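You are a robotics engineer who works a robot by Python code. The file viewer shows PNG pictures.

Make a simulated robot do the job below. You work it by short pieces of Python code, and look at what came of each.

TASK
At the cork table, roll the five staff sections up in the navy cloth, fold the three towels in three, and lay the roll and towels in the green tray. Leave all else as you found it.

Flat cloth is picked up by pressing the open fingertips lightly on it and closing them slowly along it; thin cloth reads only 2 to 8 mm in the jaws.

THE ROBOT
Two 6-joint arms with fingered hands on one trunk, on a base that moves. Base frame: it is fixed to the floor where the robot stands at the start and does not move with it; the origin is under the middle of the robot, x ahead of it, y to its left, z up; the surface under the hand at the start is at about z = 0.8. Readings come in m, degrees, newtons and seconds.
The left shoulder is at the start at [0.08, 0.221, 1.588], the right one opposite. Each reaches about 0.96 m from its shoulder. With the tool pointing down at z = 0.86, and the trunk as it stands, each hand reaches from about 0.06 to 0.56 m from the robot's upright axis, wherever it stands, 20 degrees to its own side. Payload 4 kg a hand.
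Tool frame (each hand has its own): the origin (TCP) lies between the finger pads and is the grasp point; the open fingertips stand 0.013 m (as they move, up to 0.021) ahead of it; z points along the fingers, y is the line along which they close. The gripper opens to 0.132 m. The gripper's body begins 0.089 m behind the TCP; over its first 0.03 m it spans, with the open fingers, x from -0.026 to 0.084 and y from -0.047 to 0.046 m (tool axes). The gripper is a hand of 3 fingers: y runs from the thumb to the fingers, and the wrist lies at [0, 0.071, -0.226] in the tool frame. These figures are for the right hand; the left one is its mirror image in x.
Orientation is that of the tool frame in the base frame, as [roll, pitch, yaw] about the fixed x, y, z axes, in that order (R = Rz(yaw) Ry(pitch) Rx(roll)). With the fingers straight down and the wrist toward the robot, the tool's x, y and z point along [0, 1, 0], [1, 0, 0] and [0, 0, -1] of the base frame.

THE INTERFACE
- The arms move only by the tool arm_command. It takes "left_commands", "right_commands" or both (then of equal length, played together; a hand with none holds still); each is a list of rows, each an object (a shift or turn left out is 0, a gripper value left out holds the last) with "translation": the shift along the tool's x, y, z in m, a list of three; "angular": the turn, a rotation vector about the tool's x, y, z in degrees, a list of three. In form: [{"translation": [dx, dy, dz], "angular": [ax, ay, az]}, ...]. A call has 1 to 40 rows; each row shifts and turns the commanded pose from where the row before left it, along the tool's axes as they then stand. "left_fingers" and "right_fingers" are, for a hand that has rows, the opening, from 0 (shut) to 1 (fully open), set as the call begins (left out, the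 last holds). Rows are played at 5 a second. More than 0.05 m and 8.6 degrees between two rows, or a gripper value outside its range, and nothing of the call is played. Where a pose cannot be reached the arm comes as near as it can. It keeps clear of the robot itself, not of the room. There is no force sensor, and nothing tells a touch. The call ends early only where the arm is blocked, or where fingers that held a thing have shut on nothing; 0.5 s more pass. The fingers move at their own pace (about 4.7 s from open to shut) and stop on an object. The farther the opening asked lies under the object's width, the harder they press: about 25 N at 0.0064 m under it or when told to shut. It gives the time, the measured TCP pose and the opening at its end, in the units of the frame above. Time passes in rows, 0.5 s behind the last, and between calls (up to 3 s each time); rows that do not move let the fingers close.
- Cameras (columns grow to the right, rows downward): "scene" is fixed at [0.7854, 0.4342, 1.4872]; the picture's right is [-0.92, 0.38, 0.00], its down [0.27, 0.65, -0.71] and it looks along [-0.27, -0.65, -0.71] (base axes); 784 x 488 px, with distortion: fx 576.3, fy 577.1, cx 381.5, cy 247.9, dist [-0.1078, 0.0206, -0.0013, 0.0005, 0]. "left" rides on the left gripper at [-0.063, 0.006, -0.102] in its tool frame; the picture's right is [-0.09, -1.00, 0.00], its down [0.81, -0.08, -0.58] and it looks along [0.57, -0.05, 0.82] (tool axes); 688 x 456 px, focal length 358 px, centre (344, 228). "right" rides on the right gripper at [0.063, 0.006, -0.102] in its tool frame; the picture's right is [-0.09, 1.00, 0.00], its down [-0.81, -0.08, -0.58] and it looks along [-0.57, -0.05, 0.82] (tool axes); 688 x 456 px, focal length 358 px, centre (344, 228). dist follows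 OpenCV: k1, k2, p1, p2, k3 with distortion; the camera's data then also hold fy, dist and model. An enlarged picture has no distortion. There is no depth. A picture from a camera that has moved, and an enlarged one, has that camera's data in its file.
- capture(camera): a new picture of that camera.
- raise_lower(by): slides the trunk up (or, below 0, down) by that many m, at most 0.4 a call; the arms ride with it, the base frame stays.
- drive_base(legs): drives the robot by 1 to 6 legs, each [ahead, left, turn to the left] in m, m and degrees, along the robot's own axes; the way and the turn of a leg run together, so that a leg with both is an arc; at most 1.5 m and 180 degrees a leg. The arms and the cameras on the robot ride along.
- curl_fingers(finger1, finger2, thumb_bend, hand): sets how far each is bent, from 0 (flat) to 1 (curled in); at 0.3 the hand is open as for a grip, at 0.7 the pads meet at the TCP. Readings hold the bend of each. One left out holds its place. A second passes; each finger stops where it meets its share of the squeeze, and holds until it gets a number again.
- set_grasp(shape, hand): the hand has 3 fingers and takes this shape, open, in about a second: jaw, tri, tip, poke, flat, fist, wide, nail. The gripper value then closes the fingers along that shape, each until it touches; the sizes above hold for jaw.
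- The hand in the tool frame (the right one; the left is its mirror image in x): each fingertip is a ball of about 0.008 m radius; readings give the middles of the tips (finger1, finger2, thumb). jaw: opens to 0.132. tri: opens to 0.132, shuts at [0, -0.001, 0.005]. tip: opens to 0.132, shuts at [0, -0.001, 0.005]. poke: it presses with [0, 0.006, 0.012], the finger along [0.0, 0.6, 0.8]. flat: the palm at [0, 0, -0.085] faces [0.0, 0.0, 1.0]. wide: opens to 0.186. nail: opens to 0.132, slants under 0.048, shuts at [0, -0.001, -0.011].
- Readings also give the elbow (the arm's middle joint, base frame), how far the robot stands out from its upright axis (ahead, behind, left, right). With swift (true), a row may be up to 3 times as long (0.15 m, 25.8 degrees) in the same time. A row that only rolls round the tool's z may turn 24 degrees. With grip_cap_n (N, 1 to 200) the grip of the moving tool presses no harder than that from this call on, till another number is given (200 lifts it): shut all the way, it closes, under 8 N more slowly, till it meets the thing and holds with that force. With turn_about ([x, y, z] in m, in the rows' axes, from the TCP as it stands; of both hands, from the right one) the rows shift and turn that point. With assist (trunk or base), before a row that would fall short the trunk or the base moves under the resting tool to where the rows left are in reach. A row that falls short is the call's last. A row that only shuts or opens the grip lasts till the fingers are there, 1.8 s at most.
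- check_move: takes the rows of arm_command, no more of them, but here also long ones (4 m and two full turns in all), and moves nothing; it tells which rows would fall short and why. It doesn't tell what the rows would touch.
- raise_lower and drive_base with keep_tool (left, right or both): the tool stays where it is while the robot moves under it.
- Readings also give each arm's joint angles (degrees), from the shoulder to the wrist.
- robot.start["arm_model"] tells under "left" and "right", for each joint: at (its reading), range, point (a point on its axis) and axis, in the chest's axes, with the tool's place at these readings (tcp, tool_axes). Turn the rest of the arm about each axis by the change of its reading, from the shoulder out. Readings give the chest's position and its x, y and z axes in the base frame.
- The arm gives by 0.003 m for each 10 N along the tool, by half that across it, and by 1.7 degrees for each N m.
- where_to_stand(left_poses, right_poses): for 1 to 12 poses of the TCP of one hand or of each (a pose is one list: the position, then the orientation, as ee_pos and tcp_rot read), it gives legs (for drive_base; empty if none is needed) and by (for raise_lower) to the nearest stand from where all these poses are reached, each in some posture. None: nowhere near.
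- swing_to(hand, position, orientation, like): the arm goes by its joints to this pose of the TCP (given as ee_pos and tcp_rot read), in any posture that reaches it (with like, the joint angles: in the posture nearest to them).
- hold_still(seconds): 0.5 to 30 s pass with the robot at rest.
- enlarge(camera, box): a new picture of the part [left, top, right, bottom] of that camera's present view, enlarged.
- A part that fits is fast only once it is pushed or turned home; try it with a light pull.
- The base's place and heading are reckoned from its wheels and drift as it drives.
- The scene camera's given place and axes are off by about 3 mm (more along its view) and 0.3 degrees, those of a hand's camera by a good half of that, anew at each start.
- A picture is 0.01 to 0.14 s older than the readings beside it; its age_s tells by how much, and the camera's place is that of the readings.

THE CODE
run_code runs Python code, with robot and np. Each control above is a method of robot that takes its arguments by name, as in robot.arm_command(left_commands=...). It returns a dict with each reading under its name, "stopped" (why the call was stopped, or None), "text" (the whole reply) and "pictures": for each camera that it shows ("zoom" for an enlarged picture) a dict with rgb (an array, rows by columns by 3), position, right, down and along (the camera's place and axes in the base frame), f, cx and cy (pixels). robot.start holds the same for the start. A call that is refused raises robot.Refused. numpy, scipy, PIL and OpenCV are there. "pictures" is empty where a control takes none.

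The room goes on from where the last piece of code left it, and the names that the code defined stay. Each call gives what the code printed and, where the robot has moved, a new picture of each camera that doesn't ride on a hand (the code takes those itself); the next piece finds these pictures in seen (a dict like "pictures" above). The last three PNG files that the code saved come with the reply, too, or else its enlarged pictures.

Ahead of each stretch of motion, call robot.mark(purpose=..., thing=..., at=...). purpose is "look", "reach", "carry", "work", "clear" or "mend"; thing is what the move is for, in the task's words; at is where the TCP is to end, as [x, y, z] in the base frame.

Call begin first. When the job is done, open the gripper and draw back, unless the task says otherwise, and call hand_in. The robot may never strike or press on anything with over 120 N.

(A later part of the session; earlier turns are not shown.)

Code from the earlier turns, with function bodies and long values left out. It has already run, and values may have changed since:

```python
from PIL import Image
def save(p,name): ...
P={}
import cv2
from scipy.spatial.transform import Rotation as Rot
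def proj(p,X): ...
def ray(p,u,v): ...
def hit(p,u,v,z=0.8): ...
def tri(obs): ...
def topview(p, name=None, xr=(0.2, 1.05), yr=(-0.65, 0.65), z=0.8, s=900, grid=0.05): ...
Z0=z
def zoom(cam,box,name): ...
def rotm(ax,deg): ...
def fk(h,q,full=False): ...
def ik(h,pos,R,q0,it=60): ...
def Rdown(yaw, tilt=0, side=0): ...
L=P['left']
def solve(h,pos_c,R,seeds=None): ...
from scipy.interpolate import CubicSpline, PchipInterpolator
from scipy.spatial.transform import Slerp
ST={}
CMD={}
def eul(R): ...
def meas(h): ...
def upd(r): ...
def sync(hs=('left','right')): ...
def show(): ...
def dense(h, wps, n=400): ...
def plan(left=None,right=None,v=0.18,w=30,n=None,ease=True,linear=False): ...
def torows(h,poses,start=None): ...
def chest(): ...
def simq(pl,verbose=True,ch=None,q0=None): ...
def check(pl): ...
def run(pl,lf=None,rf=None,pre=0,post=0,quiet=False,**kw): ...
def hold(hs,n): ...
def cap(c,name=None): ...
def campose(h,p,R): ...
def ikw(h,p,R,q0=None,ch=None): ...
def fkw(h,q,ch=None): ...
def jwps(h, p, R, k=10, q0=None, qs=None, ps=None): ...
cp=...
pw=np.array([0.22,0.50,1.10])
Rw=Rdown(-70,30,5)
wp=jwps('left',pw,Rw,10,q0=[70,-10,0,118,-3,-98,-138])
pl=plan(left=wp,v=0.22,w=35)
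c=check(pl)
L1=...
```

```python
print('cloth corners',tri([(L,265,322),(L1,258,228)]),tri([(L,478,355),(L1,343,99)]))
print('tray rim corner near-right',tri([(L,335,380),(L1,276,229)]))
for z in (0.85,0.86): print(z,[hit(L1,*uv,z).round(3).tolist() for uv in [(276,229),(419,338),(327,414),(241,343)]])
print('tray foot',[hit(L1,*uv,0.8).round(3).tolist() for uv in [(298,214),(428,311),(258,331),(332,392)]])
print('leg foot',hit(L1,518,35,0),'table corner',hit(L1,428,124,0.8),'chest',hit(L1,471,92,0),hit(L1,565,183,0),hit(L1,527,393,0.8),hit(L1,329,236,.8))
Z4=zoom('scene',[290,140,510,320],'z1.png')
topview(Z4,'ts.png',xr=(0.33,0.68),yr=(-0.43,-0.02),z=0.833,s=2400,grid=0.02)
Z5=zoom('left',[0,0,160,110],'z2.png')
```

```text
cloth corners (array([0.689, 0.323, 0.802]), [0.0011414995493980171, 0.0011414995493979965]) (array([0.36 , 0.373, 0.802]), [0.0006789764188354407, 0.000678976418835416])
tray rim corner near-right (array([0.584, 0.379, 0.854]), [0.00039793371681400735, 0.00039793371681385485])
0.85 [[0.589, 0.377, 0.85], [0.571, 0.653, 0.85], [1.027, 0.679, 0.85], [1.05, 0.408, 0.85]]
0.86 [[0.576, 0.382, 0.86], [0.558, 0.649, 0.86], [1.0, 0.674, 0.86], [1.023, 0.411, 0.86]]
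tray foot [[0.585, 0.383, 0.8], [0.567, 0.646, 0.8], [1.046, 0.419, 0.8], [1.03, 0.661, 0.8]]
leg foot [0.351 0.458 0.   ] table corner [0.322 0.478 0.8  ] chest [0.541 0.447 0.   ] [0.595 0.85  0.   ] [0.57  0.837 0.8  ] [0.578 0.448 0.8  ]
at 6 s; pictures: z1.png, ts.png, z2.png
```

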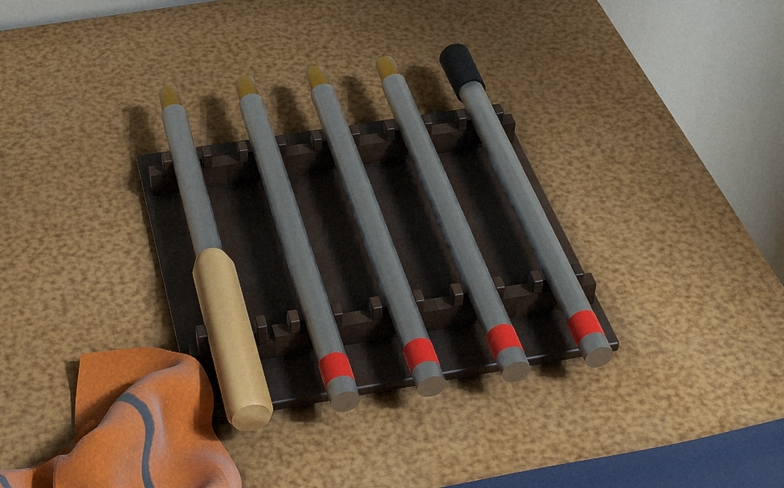

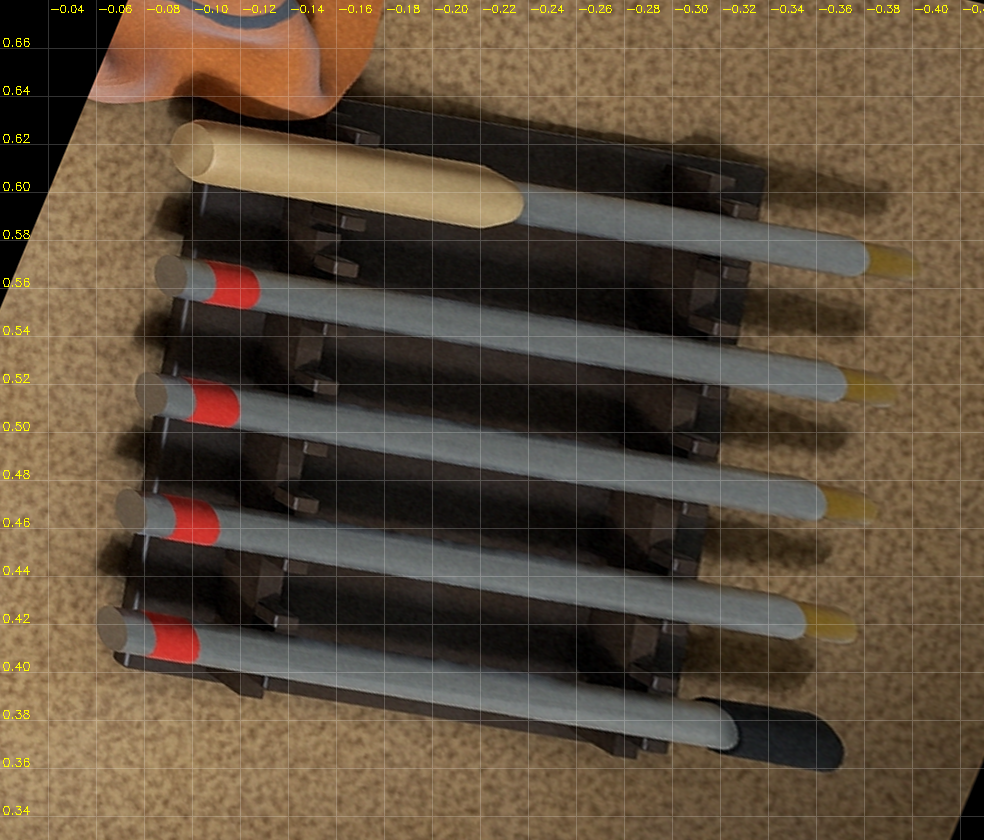

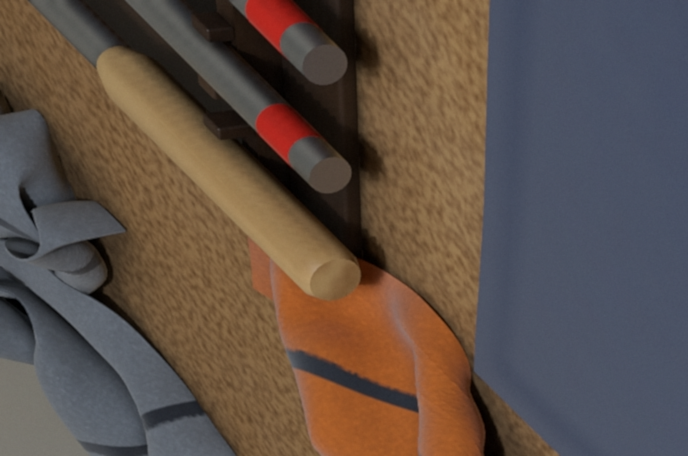

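```python
print(ST['left_fingertips'],ST['left_bend'],ST['stands out'])
ang=-8.5;U=np.array([np.cos(np.radians(ang)),np.sin(np.radians(ang)),0]);V=np.array([-U[1],U[0],0]);Zv=np.array([0,0,1.])
def mkch(x,y,dz,hd=0):
    A=rotm([0,0,1],hd)@np.array(robot.start['chest axes']).T
    return np.array([x,y,1.5874+dz])+rotm([0,0,1],hd)@np.array([0.0037,-0.0073,0]),A
for dz in(0,-0.03,-0.05,-0.08,-0.12):
    for tilt in(0,8,15,25):
        o=[]
        for x in np.arange(0.15,0.7,0.05):
            q,e=ikw('left',[x,0.2,0.815],Rdown(0,tilt),[0,20,0,70,0,-90,0],ch=mkch(0,0,dz))
            o.append('%.2f:%s'%(x,'%d/%d'%(q[5],q[3]) if e<1e-3 else '  --  '))
        print(dz,tilt,' '.join(o))
print(robot.check_move(right_commands=[{'translation':[0.1,0,0]}])['text'])
```

```text
[[-0.0118, 0.0532, 0.0068], [0.0117, 0.0537, 0.0065], [-0.0003, -0.0528, 0.0046]] [0.43, 0.43, 0.42] [0.57, 0.29, 0.61, 0.54]
0 0 0.15:-101/88 0.20:-104/85 0.25:-105/80 0.30:-106/73 0.35:-106/65 0.40:-103/54 0.45:-98/37 0.50:  --   0.55:  --   0.60:  --   0.65:  --  
0 8 0.15:-92/92 0.20:-95/89 0.25:-98/85 0.30:-99/79 0.35:-100/72 0.40:-99/63 0.45:-96/52 0.50:-89/33 0.55:  --   0.60:  --   0.65:  --  
0 15 0.15:-83/94 0.20:-87/92 0.25:-90/88 0.30:-92/83 0.35:-93/77 0.40:-93/70 0.45:-92/60 0.50:-88/46 0.55:-75/16 0.60:  --   0.65:  --  
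0 25 0.15:-68/95 0.20:-73/93 0.25:-77/91 0.30:-80/87 0.35:-82/82 0.40:-83/76 0.45:-83/68 0.50:-81/57 0.55:-76/42 0.60:  --   0.65:  --  
-0.03 0 0.15:-105/96 0.20:-108/92 0.25:-111/87 0.30:-112/81 0.35:-112/73 0.40:-110/63 0.45:-107/50 0.50:-98/28 0.55:  --   0.60:  --   0.65:  --  
-0.03 8 0.15:-96/99 0.20:-100/96 0.25:-103/92 0.30:-104/87 0.35:-105/80 0.40:-105/72 0.45:-103/62 0.50:-99/47 0.55:-85/15 0.60:  --   0.65:  --  
-0.03 15 0.15:-87/101 0.20:-91/99 0.25:-95/95 0.30:-97/91 0.35:-98/85 0.40:-99/78 0.45:-98/69 0.50:-95/57 0.55:-89/40 0.60:  --   0.65:  --  
-0.03 25 0.15:-72/102 0.20:-78/100 0.25:-82/98 0.30:-85/94 0.35:-87/89 0.40:-88/83 0.45:-88/76 0.50:-87/66 0.55:-84/54 0.60:-77/35 0.65:  --  
-0.05 0 0.15:-108/100 0.20:-112/96 0.25:-114/92 0.30:  --   0.35:  --   0.40:-114/69 0.45:-111/57 0.50:-105/40 0.55:  --   0.60:  --   0.65:  --  
-0.05 8 0.15:-99/104 0.20:-103/101 0.25:-106/96 0.30:-108/91 0.35:-109/85 0.40:-108/77 0.45:-107/67 0.50:-103/54 0.55:-96/34 0.60:  --   0.65:  --  
-0.05 15 0.15:-90/105 0.20:-94/103 0.25:-98/100 0.30:-100/95 0.35:-102/89 0.40:-102/82 0.45:-102/74 0.50:-99/63 0.55:-95/48 0.60:-81/17 0.65:  --  
-0.05 25 0.15:-75/106 0.20:-80/105 0.25:-85/102 0.30:-88/98 0.35:-90/94 0.40:-92/88 0.45:-92/80 0.50:-91/71 0.55:-88/60 0.60:-83/44 0.65:  --  
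-0.08 0 0.15:-113/106 0.20:  --   0.25:  --   0.30:  --   0.35:  --   0.40:  --   0.45:  --   0.50:-113/51 0.55:-102/26 0.60:  --   0.65:  --  
-0.08 8 0.15:-103/110 0.20:-107/107 0.25:-111/103 0.30:-113/98 0.35:-114/91 0.40:-114/84 0.45:-113/74 0.50:-110/63 0.55:-105/47 0.60:  --   0.65:  --  
-0.08 15 0.15:-94/112 0.20:-99/109 0.25:-102/106 0.30:-105/101 0.35:-107/96 0.40:-107/89 0.45:-107/81 0.50:-105/71 0.55:-102/58 0.60:-95/39 0.65:  --  
-0.08 25 0.15:-79/112 0.20:-85/111 0.25:-89/108 0.30:-93/105 0.35:-95/100 0.40:-97/94 0.45:-97/87 0.50:-96/78 0.55:-94/68 0.60:-90/55 0.65:-82/33
-0.12 0 0.15:  --   0.20:  --   0.25:  --   0.30:  --   0.35:  --   0.40:  --   0.45:  --   0.50:  --   0.55:  --   0.60:  --   0.65:  --  
-0.12 8 0.15:-109/118 0.20:-113/115 0.25:  --   0.30:  --   0.35:  --   0.40:  --   0.45:  --   0.50:  --   0.55:-113/59 0.60:-106/40 0.65:  --  
-0.12 15 0.15:-99/120 0.20:-104/117 0.25:-109/114 0.30:-112/109 0.35:-113/103 0.40:-114/97 0.45:-114/89 0.50:-112/79 0.55:-109/68 0.60:-104/53 0.65:-93/26
-0.12 25 0.15:-84/120 0.20:-90/119 0.25:-95/116 0.30:-99/113 0.35:-102/108 0.40:-103/102 0.45:-104/95 0.50:-103/87 0.55:-102/77 0.60:-98/65 0.65:-93/49
right hand would fall short: row 1 (row 1: joint 5 at its end (1 is at the shoulder); short by 0.093 m and 0.0 degrees; no clear posture reaches the last pose from here; it does with the base 0.0 m ahead and 0.1 to the left; it does with the tool turned by [0.0, -15.0, 0.0] degrees about the base axes; with assist the robot looks for a place from which the rows are in reach)
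right fingertips at the last pose, as now bent (base frame): [[0.503, -0.371, 0.926], [0.503, -0.395, 0.926], [0.354, -0.383, 0.927]]
at 6 s; pictures: scene
```

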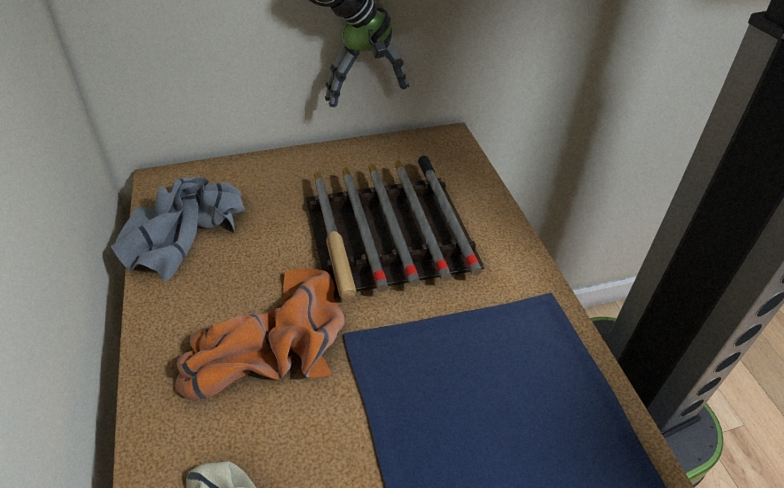

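```python
def drive(legs,**kw):
    c0,A0=chest();old={h:CMD[h] for h in CMD}
    r=upd(robot.drive_base(legs=legs,**kw))
    if r['stopped']: print(r['text'][:500])
    sync();show();return r
def trunk(by,**kw):
    r=upd(robot.raise_lower(by=by,**kw))
    if r['stopped']: print(r['text'][:500])
    sync();show();return r
robot.mark(purpose='reach',thing='staff sections',at=[0.61,-0.38,0.93])
r=drive([[0.18,0.105,0]])
print(r['text'])
R1=cap('right','r1.png');L2=cap('left','l1.png')
```

```text
t 8.6 stopped None base [0.1761, 0.1068, 0.3] chest z 1.5874
  left [0.391 0.61  1.101] [149.8, -4.4, 22.7] w 0.092 q [73.0, -3.5, 0.0, 120.3, -2.9, -106.5, -141.3] err [0. 0. 0.]
  right [ 0.607 -0.374  0.931] [-179.9, -0.1, 90.2] w 0.1319 q [32.1, 19.6, 0.0, 61.6, -22.1, -115.0, -35.3] err [0. 0. 0.]
time_s: 8.6
left_ee_pos: [0.391, 0.6098, 1.1013]
left_tcp_rot: [149.8, -4.4, 22.7]
left_width: 0.092
left_shape: jaw
left_bend: [0.43, 0.43, 0.42]
left_fingertips: [[-0.0118, 0.0532, 0.0068], [0.0117, 0.0537, 0.0065], [-0.0003, -0.0528, 0.0046]]
left_joint angles: [73.0, -3.5, 0.0, 120.3, -2.9, -106.5, -141.3]
left_elbow: [0.26, 0.343, 1.211]
right_ee_pos: [0.6073, -0.3739, 0.9311]
right_tcp_rot: [-179.9, -0.1, 90.2]
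right_width: 0.1319
right_shape: jaw
right_bend: [0.3, 0.3, 0.3]
right_fingertips: [[0.0119, 0.0737, 0.0049], [-0.0118, 0.0747, 0.0045], [0.0006, -0.0745, 0.0044]]
right_joint angles: [32.1, 19.6, 0.0, 61.6, -22.1, -115.0, -35.3]
right_elbow: [0.395, -0.198, 1.247]
trunk travel left (down, up): [-0.84, 0.0]
robot x, y, heading: [0.1761, 0.1068, 0.3]
stands out: [0.57, 0.29, 0.61, 0.54]
chest position: [0.1782, 0.107, 1.5874]
chest axes: [[1.0, 0.0038, -0.0009], [-0.0038, 1.0, 0.0003], [0.0009, -0.0003, 1.0]]
at 9 s; pictures: scene, r1.png, l1.png
```

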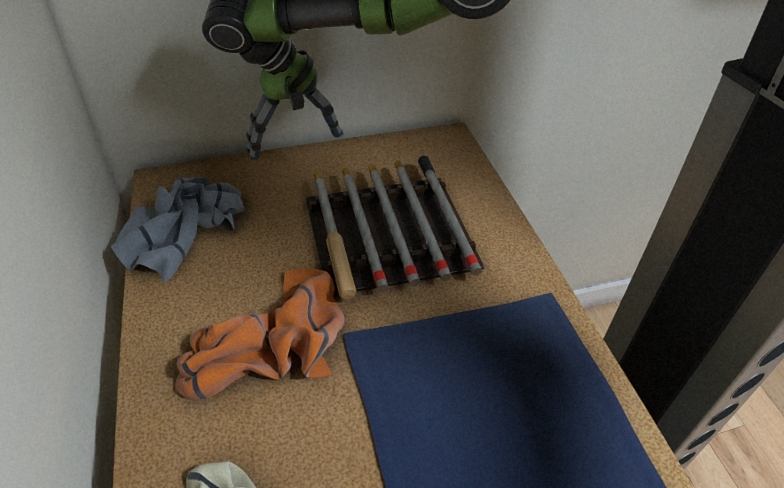

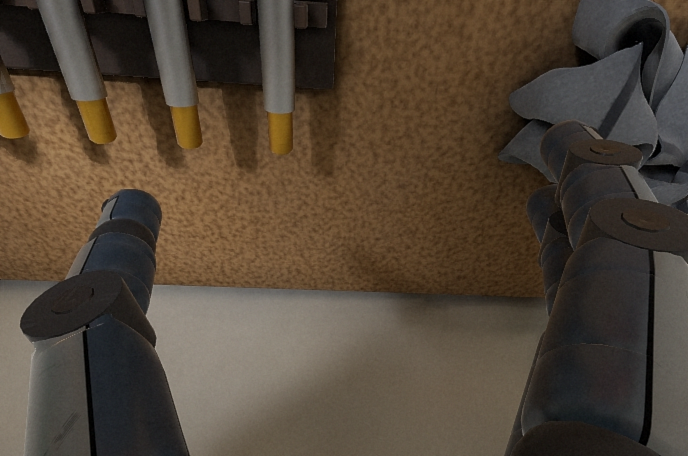

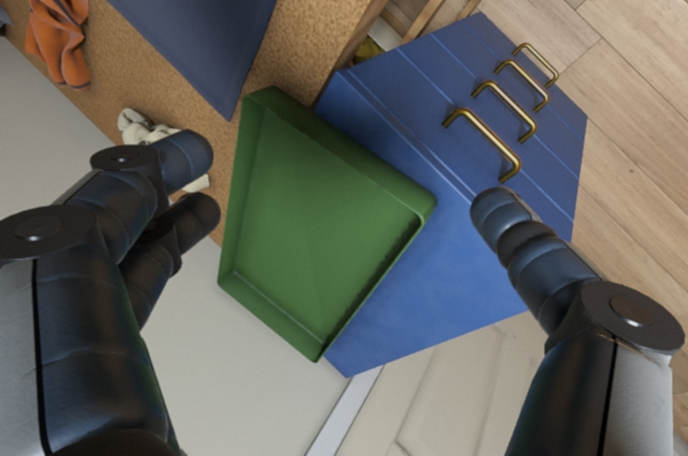

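```python
Z6=zoom('left',[330,0,500,100],'z1.png')
for uv in[(370,45),(385,40),(405,35),(440,3),(455,20)]: print(uv,hit(L2,*uv,0),hit(L2,*uv,0.15))
for a,b in [((Z4,168,90),(R1,281,153)),((Z4,246,80),(R1,189,147)),((Z4,317,70),(R1,102,141)),((Z4,386,60),(R1,15,136))]: print(tri([a,b]),hit(b[0],b[1],b[2],0.833))
print('rod5',hit(R1,276,0,0.833),hit(R1,281,112,0.833),'rod4',hit(R1,163,0,0.833),hit(R1,183,105,0.833),'rod3',hit(R1,54,0,0.833),hit(R1,90,100,0.833))
print('tray',tri([(L1,276,229),(L2,245,96)]),tri([(L1,419,338),(L2,421,217)]),tri([(L1,327,414),(L2,315,362)]),tri([(L1,241,343),(L2,218,285)]))
print(hit(L2,229,122,.802))
```

```text
(370, 45) [0.784 0.19  0.   ] [0.724 0.245 0.15 ]
(385, 40) [0.743 0.23  0.   ] [0.688 0.28  0.15 ]
(405, 35) [ 0.695  0.282 -0.   ] [0.646 0.326 0.15 ]
(440, 3) [0.57  0.331 0.   ] [0.537 0.368 0.15 ]
(455, 20) [0.583 0.395 0.   ] [0.549 0.424 0.15 ]
(array([ 0.57 , -0.392,  0.838]), [0.0008749282747457777, 0.0008749282747459374]) [ 0.568 -0.394  0.833]
(array([ 0.517, -0.384,  0.837]), [0.0005041381954895656, 0.0005041381954894977]) [ 0.514 -0.385  0.833]
(array([ 0.468, -0.376,  0.836]), [0.00017400981928992657, 0.00017400981928997658]) [ 0.465 -0.377  0.833]
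(array([ 0.419, -0.369,  0.836]), [3.195159488052853e-05, 3.1951594880522114e-05]) [ 0.416 -0.369  0.833]
rod5 [ 0.58  -0.318  0.833] [ 0.572 -0.37   0.833] rod4 [ 0.527 -0.313  0.833] [ 0.519 -0.361  0.833] rod3 [ 0.476 -0.308  0.833] [ 0.47  -0.354  0.833]
tray (array([0.588, 0.378, 0.851]), [7.994901810601651e-05, 7.994901810583763e-05]) (array([0.555, 0.647, 0.864]), [0.0016559486873367773, 0.0016559486873367242]) (array([1.053, 0.683, 0.841]), [0.000465930680044092, 0.000465930680043953]) (array([1.092, 0.402, 0.835]), [0.0006344056676846431, 0.0006344056676845684])
[0.69  0.323 0.802]
at 9 s; pictures: z1.png
```

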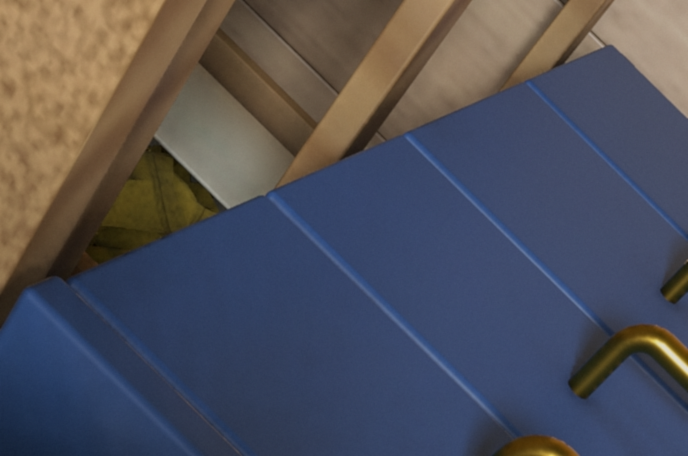

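```python
ROD={1:np.array([0.392,-0.215,0.837]),2:np.array([0.4415,-0.223,0.836]),3:np.array([0.4905,-0.2305,0.836]),4:np.array([0.540,-0.238,0.836]),5:np.array([0.592,-0.251,0.839])}
Rp=Rdown(-8.8,12)
pre=ROD[4]-Rp[:,2]*0.045
pl=plan(right=[(pre+[0.01,-0.04,0.035],Rdown(-6,12)),(pre,Rp)],n=16);simq(pl);c=check(pl)
robot.mark(purpose='reach',thing='staff section',at=ROD[4].tolist())
run(pl,rf=0.034)
print(ST['right_fingertips'],ST['right_bend'])
R2=cap('right','r1.png');S2=cap('scene');uv=proj(S2,meas('right')[0])
Z7=zoom('scene',[int(uv[0]-80),int(uv[1]-65),int(uv[0]+80),int(uv[1]+45)],'z1.png')
p,R=meas('right');print(proj(Z7,np.array(ST['right_fingertips'])@R.T+p))
```

```text
right n 16 maxerr 0.0076@3 qmin [  24.   -7.    0.   61.  -22. -115.  -35.] qmax [  32.   20.    0.   90.   -7. -107.  -15.] maxstep 5.0 end elbow/wrist [[0.25, -0.11, 1.21], [0.55, -0.24, 1.12]]
right hand would fall short: row 3 (row 3: joint 5 at its end (1 is at the shoulder); short by 0.015 m and 1.0 degrees; another posture of the arm reaches the last pose; with assist the robot looks for a place from which the rows are in reach)
right fingertips at the last pose, as now bent (base frame): [[0.605, -0.236, 0.891], [0.601, -0.259, 0.891], [0.459, -0.225, 0.861]]
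t 10.7 stopped None base [0.176, 0.1067, 0.3] chest z 1.5874
  left [0.392 0.61  1.101] [149.8, -4.3, 22.6] w 0.092 q [73.0, -3.4, 0.0, 120.2, -2.9, -106.5, -141.2] err [ 0.9  0.3 -0.4]
  right [ 0.598 -0.364  0.929] [178.6, -0.1, 89.6] w 0.0289 q [32.1, 16.3, 0.0, 66.3, -21.0, -115.3, -34.9] err [  67.5 -127.    48.6]
[[0.012, 0.0191, 0.0044], [-0.0119, 0.0185, 0.0038], [-0.0001, -0.0163, 0.0016]] [0.64, 0.64, 0.63]
[[360.94  328.601]
 [345.315 293.614]
 [439.94  287.406]]
at 11 s; pictures: scene, r1.png, z1.png
```

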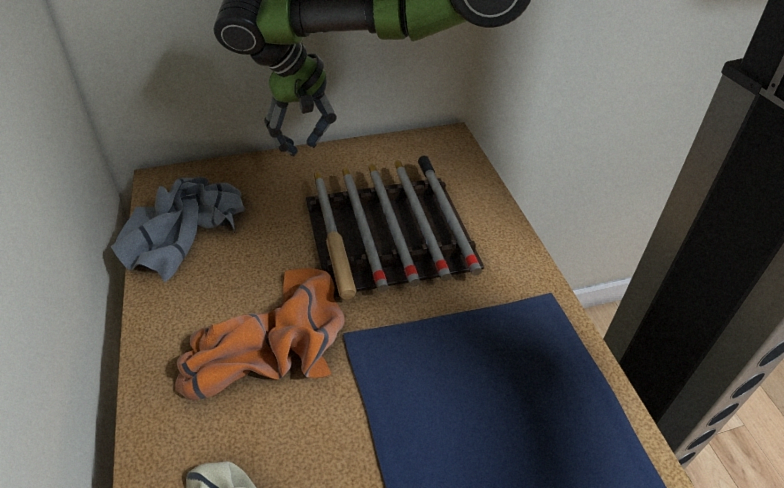

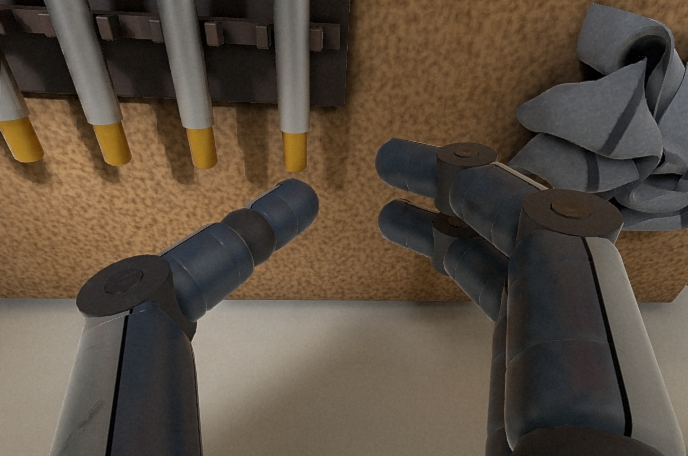

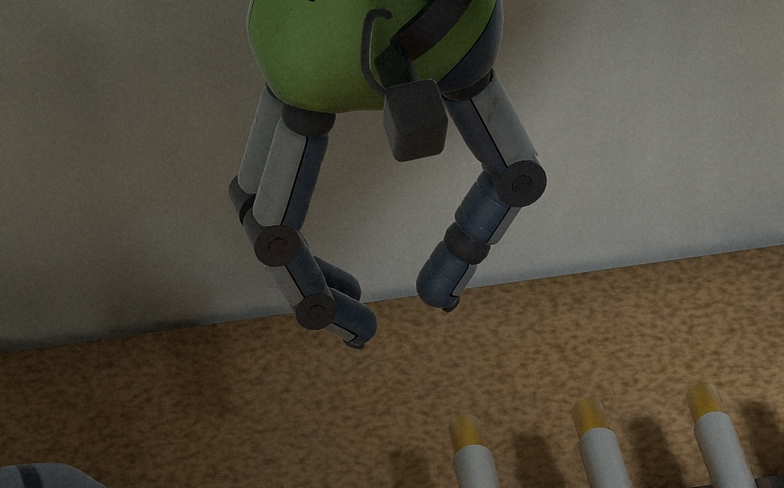

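```python
sync()
def totool(h,p,u,v,x):
    P0,R=meas(h);o=R.T@(p['position']-P0);d=R.T@ray(p,u,v);return o+d*(x-o[0])/d[0]
for nm,u,v,x in[('th tip',293,203,0),('th dip',248,232,0),('th pip',115,285,0.012),('f tip',400,163,0.012),('f dip',467,153,0.021),('f pip',572,208,0.023)]: print(nm,totool('right',R2,u,v,x).round(4))
r=robot.capture(camera='right');print(r['text']);upd(r)
_run=run
def run(pl,lf=None,rf=None,pre=0,post=0,quiet=False,force=False,tol=0.012,**kw):
    if not force:
        n=len(next(iter(pl.values())));step=max(1,int(np.ceil(n/40)))
        a={h+'_commands':torows(h,(p[step-1::step]+([p[-1]] if n%step else []))[:40]) for h,p in pl.items()}
        t=robot.check_move(**a)['text']
        if 'every row is in reach' not in t:
            simq(pl);raise RuntimeError(t[:700])
    r=_run(pl,lf,rf,pre,post,quiet,**kw)
    for h in pl:
        if np.linalg.norm(meas(h)[0]-CMD[h][0])>tol:
            print(r['text'][:400]);sync([h]);raise RuntimeError('hand %s is off its aim'%h)
    return r
```

```text
th tip [ 0.    -0.018  0.005]
th dip [ 0.    -0.03  -0.011]
th pip [ 0.012 -0.05  -0.045]
f tip [0.012 0.019 0.004]
f dip [ 0.021  0.035 -0.012]
f pip [ 0.023  0.045 -0.045]
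taken
at 11 s; pictures: none, as the robot has not moved
```

```python
Rp=Rdown(-8.8,8)
pre=ROD[4]+[0,0,0.04]
pl=plan(right=jwps('right',pre,Rp,6),v=0.15);simq(pl);print(np.array([p for p,R in pl['right']]).round(3))
run(pl,rf=0.030)
print(ST['right_fingertips'],ST['right_bend'])
R2=cap('right','r1.png')
p,R=meas('right');print(np.array(ST['right_fingertips'])@R.T+p)
topview(R2,'tl.png',xr=(0.42,0.66),yr=(-0.42,-0.16),z=0.836,s=2600,grid=0.02)
```

```text
right n 7 maxerr 0.0001@0 qmin [  23.   -3.    0.   66.  -20. -115.  -34.] qmax [  32.   16.    0.   82.   -8. -110.  -14.] maxstep 4.0 end elbow/wrist [[0.27, -0.12, 1.21], [0.58, -0.24, 1.11]]
[[ 0.597 -0.357  0.925]
 [ 0.591 -0.338  0.915]
 [ 0.582 -0.313  0.902]
 [ 0.57  -0.287  0.892]
 [ 0.556 -0.262  0.883]
 [ 0.544 -0.244  0.878]
 [ 0.54  -0.238  0.876]]
t 13.1 stopped None base [0.176, 0.1067, 0.3] chest z 1.5874
  left [0.392 0.611 1.101] [149.7, -4.3, 22.6] w 0.092 q [72.8, -3.4, 0.0, 120.2, -3.0, -106.5, -141.1] err [ 0.1  0.4 -0.2]
  right [ 0.54  -0.238  0.876] [171.9, 0.1, 81.2] w 0.0317 q [22.5, -3.4, 0.0, 82.7, -7.6, -110.2, -14.1] err [-0.4  0.   0.3]
[[0.0121, 0.0228, 0.0041], [-0.0116, 0.0235, 0.0053], [0.0, -0.024, 0.0043]] [0.61, 0.61, 0.6]
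[[ 0.564 -0.23   0.875]
 [ 0.562 -0.253  0.874]
 [ 0.517 -0.234  0.869]]
at 13 s; pictures: scene, r1.png, tl.png
```

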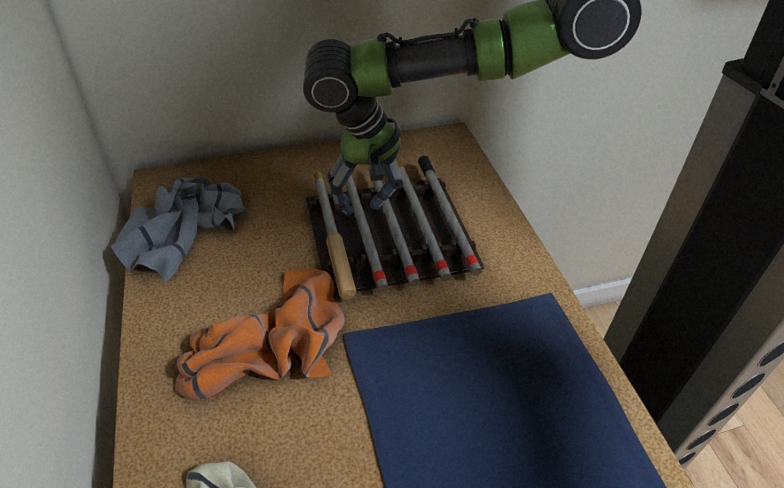

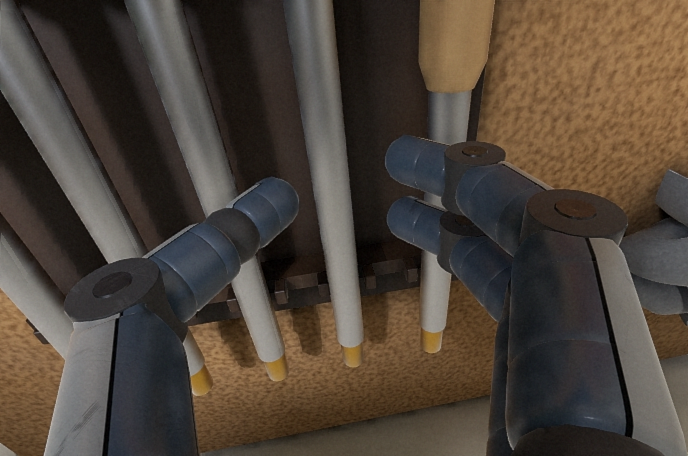

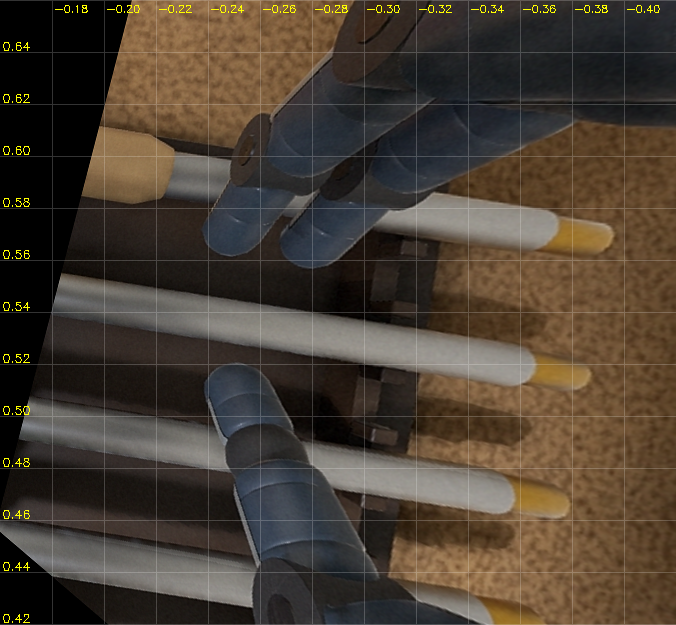

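```python
ca=np.radians(-7.6);Uc=np.array([np.cos(ca),np.sin(ca),0]);Vc=np.array([-Uc[1],Uc[0],0]);C0=np.array([0.4995,0.159,0.])
def cl(a,b,z): return C0+a*Uc+b*Vc+z*Zv
def tips(h):
    p,R=meas(h);return np.array(ST[h+'_fingertips'])@R.T+p
g=ROD[4]+[-0.001,0,0]-Rp[:,2]*0.003
run(plan(right=[(g,Rp)],n=4),quiet=True)
run(hold(['right'],3),rf=0,grip_cap_n=12)
print(ST['right_fingertips'],ST['right_bend'])
if 0.009<ST['right_width']<0.021:
    tgt=cl(0.076,0,0.83)
    robot.mark(purpose='carry',thing='staff section',at=cl(0.076,0,0.815).tolist())
    Rq=Rdown(-7.6,6)
    pl=plan(right=[(g+[0,0,0.03],Rp),(g+[0.005,0.05,0.042],Rdown(-8.5,11)),(tgt+[-0.005,-0.06,0.035],Rdown(-7.6,11)),(tgt,Rq)],v=0.2)
    run(pl)
    print(tips('right'))
    R2=cap('right','r1.png')
```

```text
t 16.1 stopped None base [0.176, 0.1067, 0.3] chest z 1.5874
  left [0.392 0.611 1.101] [149.7, -4.3, 22.7] w 0.092 q [72.9, -3.4, 0.0, 120.2, -3.0, -106.5, -141.2] err [ 0.2  0.4 -0.1]
  right [ 0.539 -0.239  0.839] [171.9, 0.1, 81.2] w 0.0141 q [22.7, -1.4, 0.0, 73.9, -7.5, -103.4, -13.4] err [ 0.  -1.1 -0.2]
[[0.0109, 0.014, 0.0049], [-0.0115, 0.0136, 0.0056], [0.0006, -0.0139, 0.0035]] [0.67, 0.67, 0.65]
t 19.5 stopped None base [0.176, 0.1067, 0.3] chest z 1.5874
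  left [0.391 0.611 1.101] [149.7, -4.3, 22.6] w 0.092 q [73.0, -3.5, 0.0, 120.3, -2.9, -106.5, -141.2] err [-0.5  0.6 -0.3]
  right [0.573 0.148 0.829] [173.8, 0.1, 82.5] w 0.0144 q [-35.1, 17.1, 0.0, 47.8, 22.1, -91.0, 38.1] err [-1.9 -0.8 -1.2]
[[0.588 0.158 0.825]
 [0.585 0.134 0.825]
 [0.56  0.15  0.824]]
at 20 s; pictures: scene, r1.png
```

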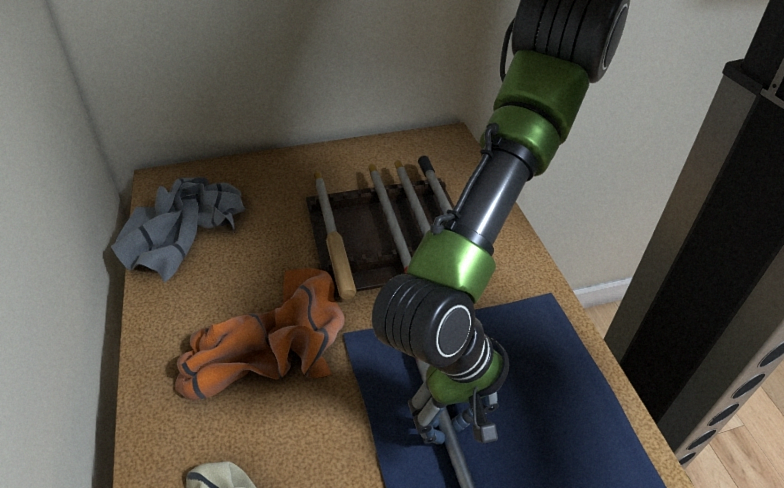

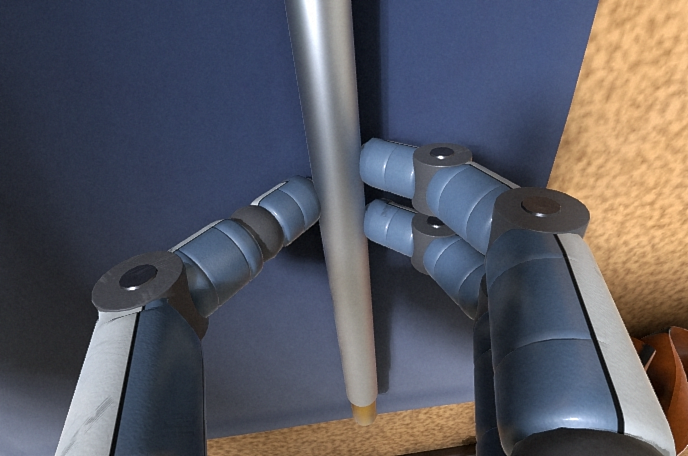

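```python
t2=cl(0.078,0,0.8175)
run(plan(right=[(t2,Rq)],n=3));print(tips('right'))
R3=cap('right')
robot.mark(purpose='clear',thing='staff section',at=(t2+[0,0,0.03]).tolist())
run(hold(['right'],2),rf=0.030);print(tips('right'))
R4=cap('right','r1.png')
import time
R5=cap('right','r2.png')
```

```text
t 20.5 stopped None base [0.176, 0.1067, 0.3] chest z 1.5875
  left [0.392 0.611 1.1  ] [149.7, -4.3, 22.7] w 0.092 q [72.9, -3.5, 0.0, 120.3, -2.9, -106.5, -141.2] err [ 0.   1.2 -0.5]
  right [0.576 0.148 0.817] [174.0, 0.2, 82.5] w 0.0148 q [-34.8, 19.6, 0.0, 41.8, 22.1, -88.0, 36.5] err [-0.9 -0.5 -0.1]
[[0.591 0.158 0.814]
 [0.588 0.134 0.814]
 [0.563 0.151 0.812]]
t 21.7 stopped None base [0.1761, 0.1067, 0.3] chest z 1.5874
  left [0.392 0.611 1.1  ] [149.7, -4.3, 22.7] w 0.092 q [72.9, -3.5, 0.0, 120.3, -2.9, -106.4, -141.2] err [ 0.2  1.  -0.5]
  right [0.578 0.148 0.818] [173.9, 0.1, 82.5] w 0.0302 q [-34.8, 19.8, 0.0, 41.7, 22.0, -87.9, 36.4] err [ 1.  -0.2  0.4]
[[0.603 0.157 0.815]
 [0.6   0.133 0.814]
 [0.555 0.151 0.813]]
at 22 s; pictures: scene, r1.png, r2.png
```

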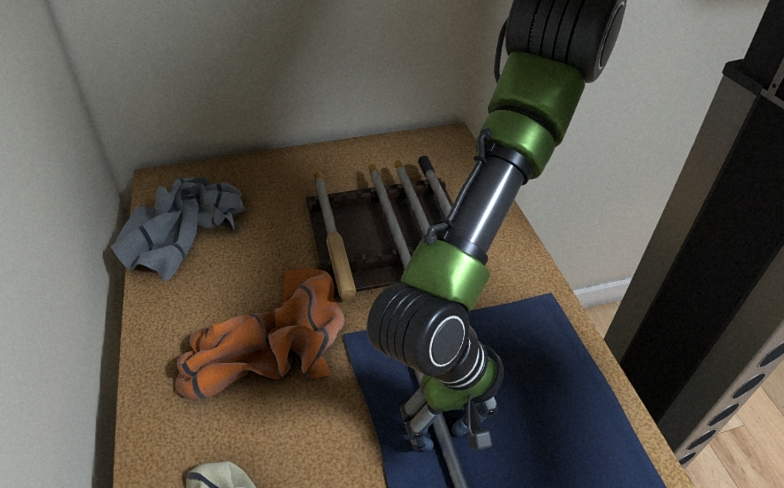

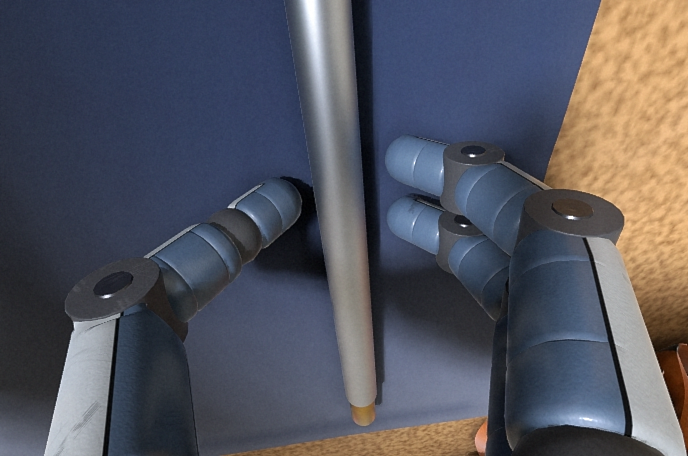

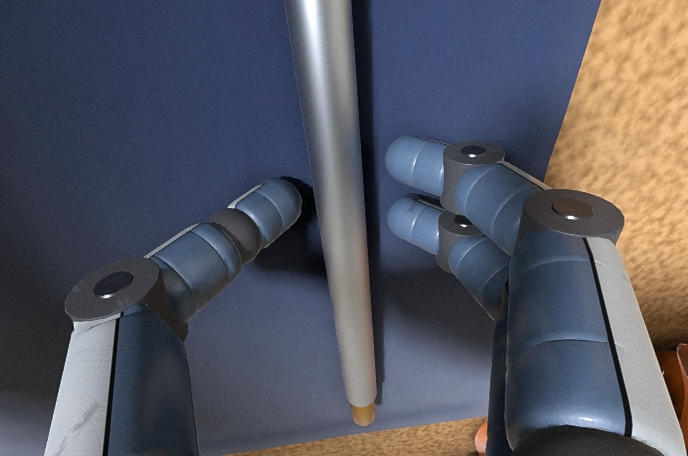

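```python
def fetch(i,a,b=0,zc=0.8205,tilt=25):
    g=ROD[i]-Rp[:,2]*0.003
    p0=CMD['right'][0]
    robot.mark(purpose='reach',thing='staff section',at=g.tolist())
    up=np.array([p0[0],p0[1]-0.008,0.848])
    mid=np.array([(p0[0]+g[0])/2,-0.06,0.882])
    pl=plan(right=[(up,None),(mid,Rdown(-8.3,14)),(g+[0,0.012,0.035],Rdown(-8.8,9)),(g,Rp)],v=0.2)
    run(pl,quiet=True)
    run(hold(['right'],2),rf=0,grip_cap_n=12,quiet=True)
    print('width',ST['right_width'],ST['right_fingertips'])
    assert 0.009<ST['right_width']<0.021
    Rq=Rdown(-7.6,tilt);tgt=cl(a,b,zc)-Rq[:,2]*0.003
    robot.mark(purpose='carry',thing='staff section',at=tgt.tolist())
    pl=plan(right=[(g+[0,0,0.03],Rp),(g+[(tgt[0]-g[0])*0.15,0.05,0.042],Rdown(-8.5,12)),(tgt+[-0.008,-0.05,0.04],Rdown(-7.6,tilt-3)),(tgt+[-0.002,0,0.014],Rq),(tgt,Rq)],v=0.2)
    run(pl);print(tips('right'))
ROD[5]=np.array([0.5915,-0.251,0.838])
fetch(5,0.078-0.025,b=-0.004)
R4=cap('right','r1.png')
```

```text
width 0.0122 [[0.012, 0.0137, 0.0055], [-0.0126, 0.0143, 0.0051], [0.0007, -0.0138, 0.0038]]
t 30.1 stopped None base [0.176, 0.1067, 0.3] chest z 1.5874
  left [0.392 0.611 1.101] [149.7, -4.3, 22.6] w 0.092 q [72.9, -3.5, 0.0, 120.3, -3.0, -106.5, -141.1] err [-0.1  0.7 -0.3]
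  right [0.549 0.148 0.822] [155.0, 0.1, 82.5] w 0.0122 q [-45.4, 4.1, 0.0, 64.6, 12.1, -78.2, 49.6] err [-1.5 -0.5 -0.9]
[[0.565 0.158 0.823]
 [0.562 0.133 0.824]
 [0.538 0.15  0.813]]
at 30 s; pictures: scene, r1.png
```

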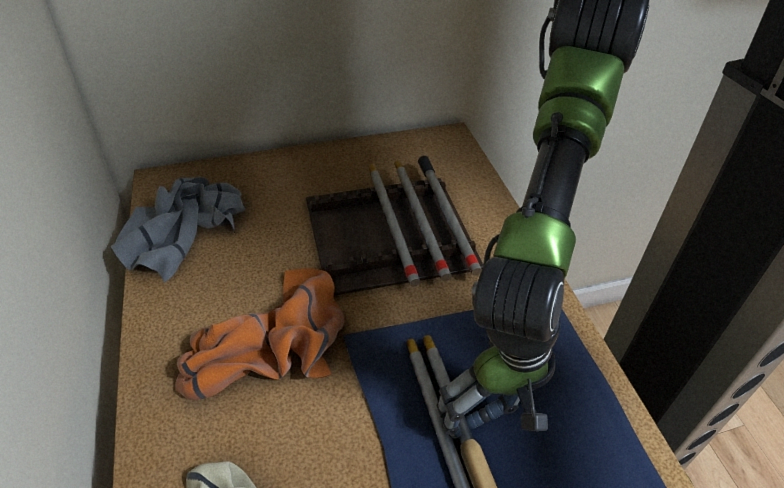

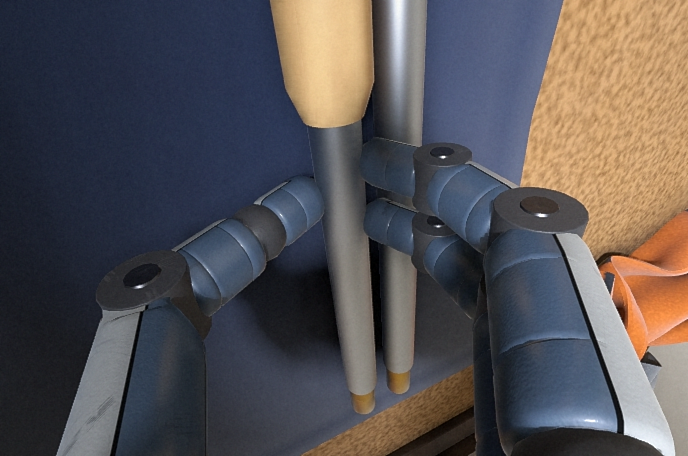

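```python
def letgo():
    p,R=CMD['right']
    robot.mark(purpose='clear',thing='staff section',at=(p+[0,0,0.025]).tolist())
    run({'right':[(p+[0,0,0.001],R),(p+[0,0,0.003],R),(p+[0,0,0.004],R)]},rf=0.022,quiet=True)
letgo()
R4=cap('right','r1.png');print(tips('right'))
```

```text
[[0.571 0.158 0.829]
 [0.568 0.133 0.83 ]
 [0.532 0.151 0.813]]
at 32 s; pictures: scene, r1.png
```

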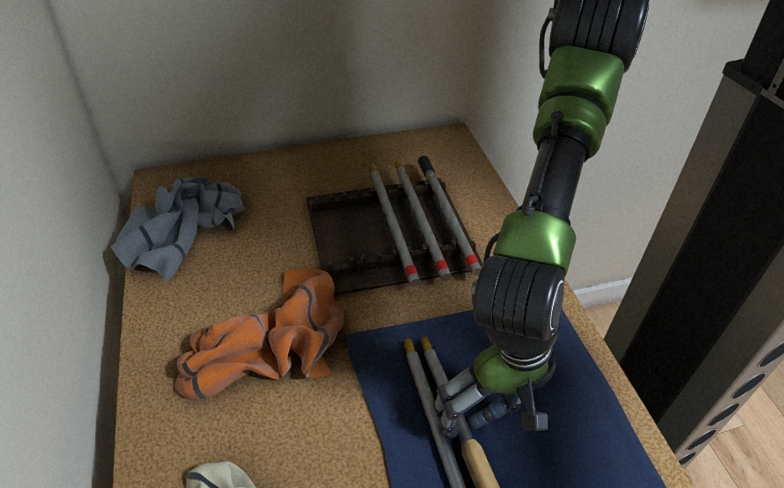

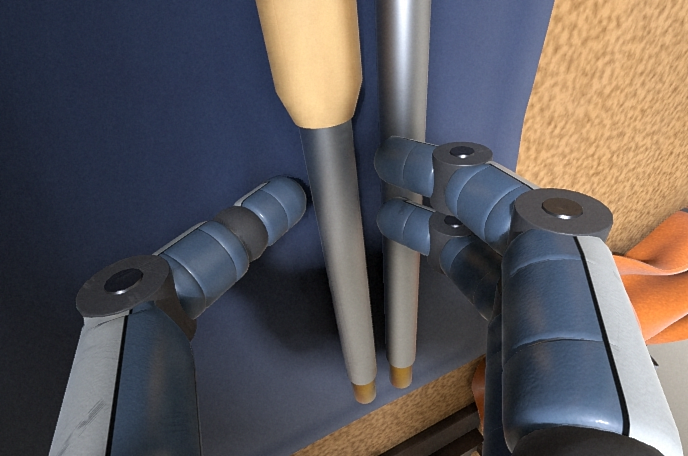

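```python
def rview(p,name=None,O=None,Ux=None,ar=(-0.2,0.2),br=(-0.22,0.22),z=0.812,s=2000,grid=0.02,gain=1.0):
    O=C0 if O is None else O;Ux=Uc if Ux is None else Ux;Vx=np.array([-Ux[1],Ux[0],0])
    a=np.arange(ar[1],ar[0],-1/s);b=np.arange(br[1],br[0],-1/s)
    A,B=np.meshgrid(a,b,indexing='ij');X=O+A[...,None]*Ux+B[...,None]*Vx+z*Zv
    uv=proj(p,X).astype(np.float32);im=cv2.remap(p['rgb'],uv[...,0],uv[...,1],cv2.INTER_CUBIC)
    if gain!=1: im=(255*(im/255.)**(1/gain)).astype(np.uint8)
    im=np.ascontiguousarray(im);ov=im.copy()
    for x in np.arange(np.ceil(ar[0]/grid)*grid,ar[1],grid):
        r=int(round((ar[1]-x)*s));cv2.line(ov,(0,r),(im.shape[1],r),(255,255,255),1)
        for I in(im,ov):cv2.putText(I,'%.2f'%x,(2,r-2),0,0.4,(255,255,0),1)
    for y in np.arange(np.ceil(br[0]/grid)*grid,br[1],grid):
        c=int(round((br[1]-y)*s));cv2.line(ov,(c,0),(c,im.shape[0]),(255,255,255),1)
        for I in(im,ov):cv2.putText(I,'%.2f'%y,(c+2,12),0,0.35,(255,255,0),1)
    im=cv2.addWeighted(im,0.82,ov,0.18,0)
    if name:Image.fromarray(im).save(name)
    return im
rview(R4,'tl.png',ar=(-0.04,0.2),br=(-0.22,0.1),s=2500)
def ab(X): return np.array([(X-C0)@Uc,(X-C0)@Vc,X[2]])
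```

```text
at 32 s; pictures: tl.png
```

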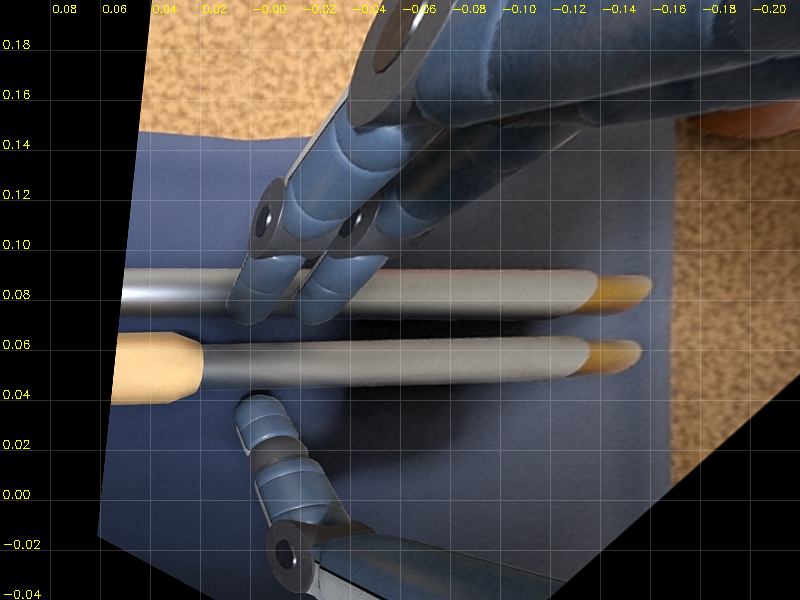

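```python
def fetch(i,a,b=0,zc=0.8205,tilt=25):
    g=ROD[i]-Rp[:,2]*0.003
    p0=CMD['right'][0]
    robot.mark(purpose='reach',thing='staff section',at=g.tolist())
    up=np.array([p0[0]-0.003,p0[1]-0.008,0.85])
    mid=np.array([(p0[0]+g[0])/2,-0.06,0.882])
    pl=plan(right=[(up,None),(mid,Rdown(-8.3,16)),(g+[0,0.012,0.035],Rdown(-8.8,9)),(g,Rp)],v=0.2)
    run(pl,rf=0.029,quiet=True)
    run(hold(['right'],2),rf=0,grip_cap_n=12,quiet=True)
    print('width',ST['right_width'],ST['right_fingertips'])
    assert 0.009<ST['right_width']<0.021
    Rq=Rdown(-7.6,tilt);tgt=cl(a,b,zc)-Rq[:,2]*0.003
    robot.mark(purpose='carry',thing='staff section',at=tgt.tolist())
    pl=plan(right=[(g+[0,0,0.03],Rp),(g+[(tgt[0]-g[0])*0.15,0.05,0.042],Rdown(-8.5,12)),(tgt+[-0.008,-0.05,0.04],Rdown(-7.6,tilt-3)),(tgt+[-0.002,0,0.014],Rq),(tgt,Rq)],v=0.2)
    run(pl);print(tips('right'))
ROD[3]+=np.array([-0.001,0,0])
fetch(3,0.030,zc=0.821)
letgo()
R4=cap('right','r1.png');rview(R4,'tl.png',ar=(-0.06,0.18),br=(-0.22,0.1),s=2500);
```

```text
width 0.0123 [[0.0123, 0.0148, 0.0057], [-0.0122, 0.015, 0.0048], [-0.0007, -0.0127, 0.0043]]
t 39.5 stopped None base [0.176, 0.1067, 0.3] chest z 1.5874
  left [0.392 0.611 1.101] [149.7, -4.3, 22.6] w 0.092 q [72.8, -3.5, 0.0, 120.3, -3.0, -106.5, -141.1] err [-0.1  0.7 -0.3]
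  right [0.527 0.154 0.822] [155.2, 0.4, 82.3] w 0.0125 q [-48.6, 2.7, 0.0, 66.4, 12.7, -78.1, 52.9] err [-1.2 -0.9 -1.3]
[[0.544 0.164 0.823]
 [0.541 0.14  0.824]
 [0.517 0.155 0.813]]
at 42 s; pictures: scene, r1.png, tl.png
```

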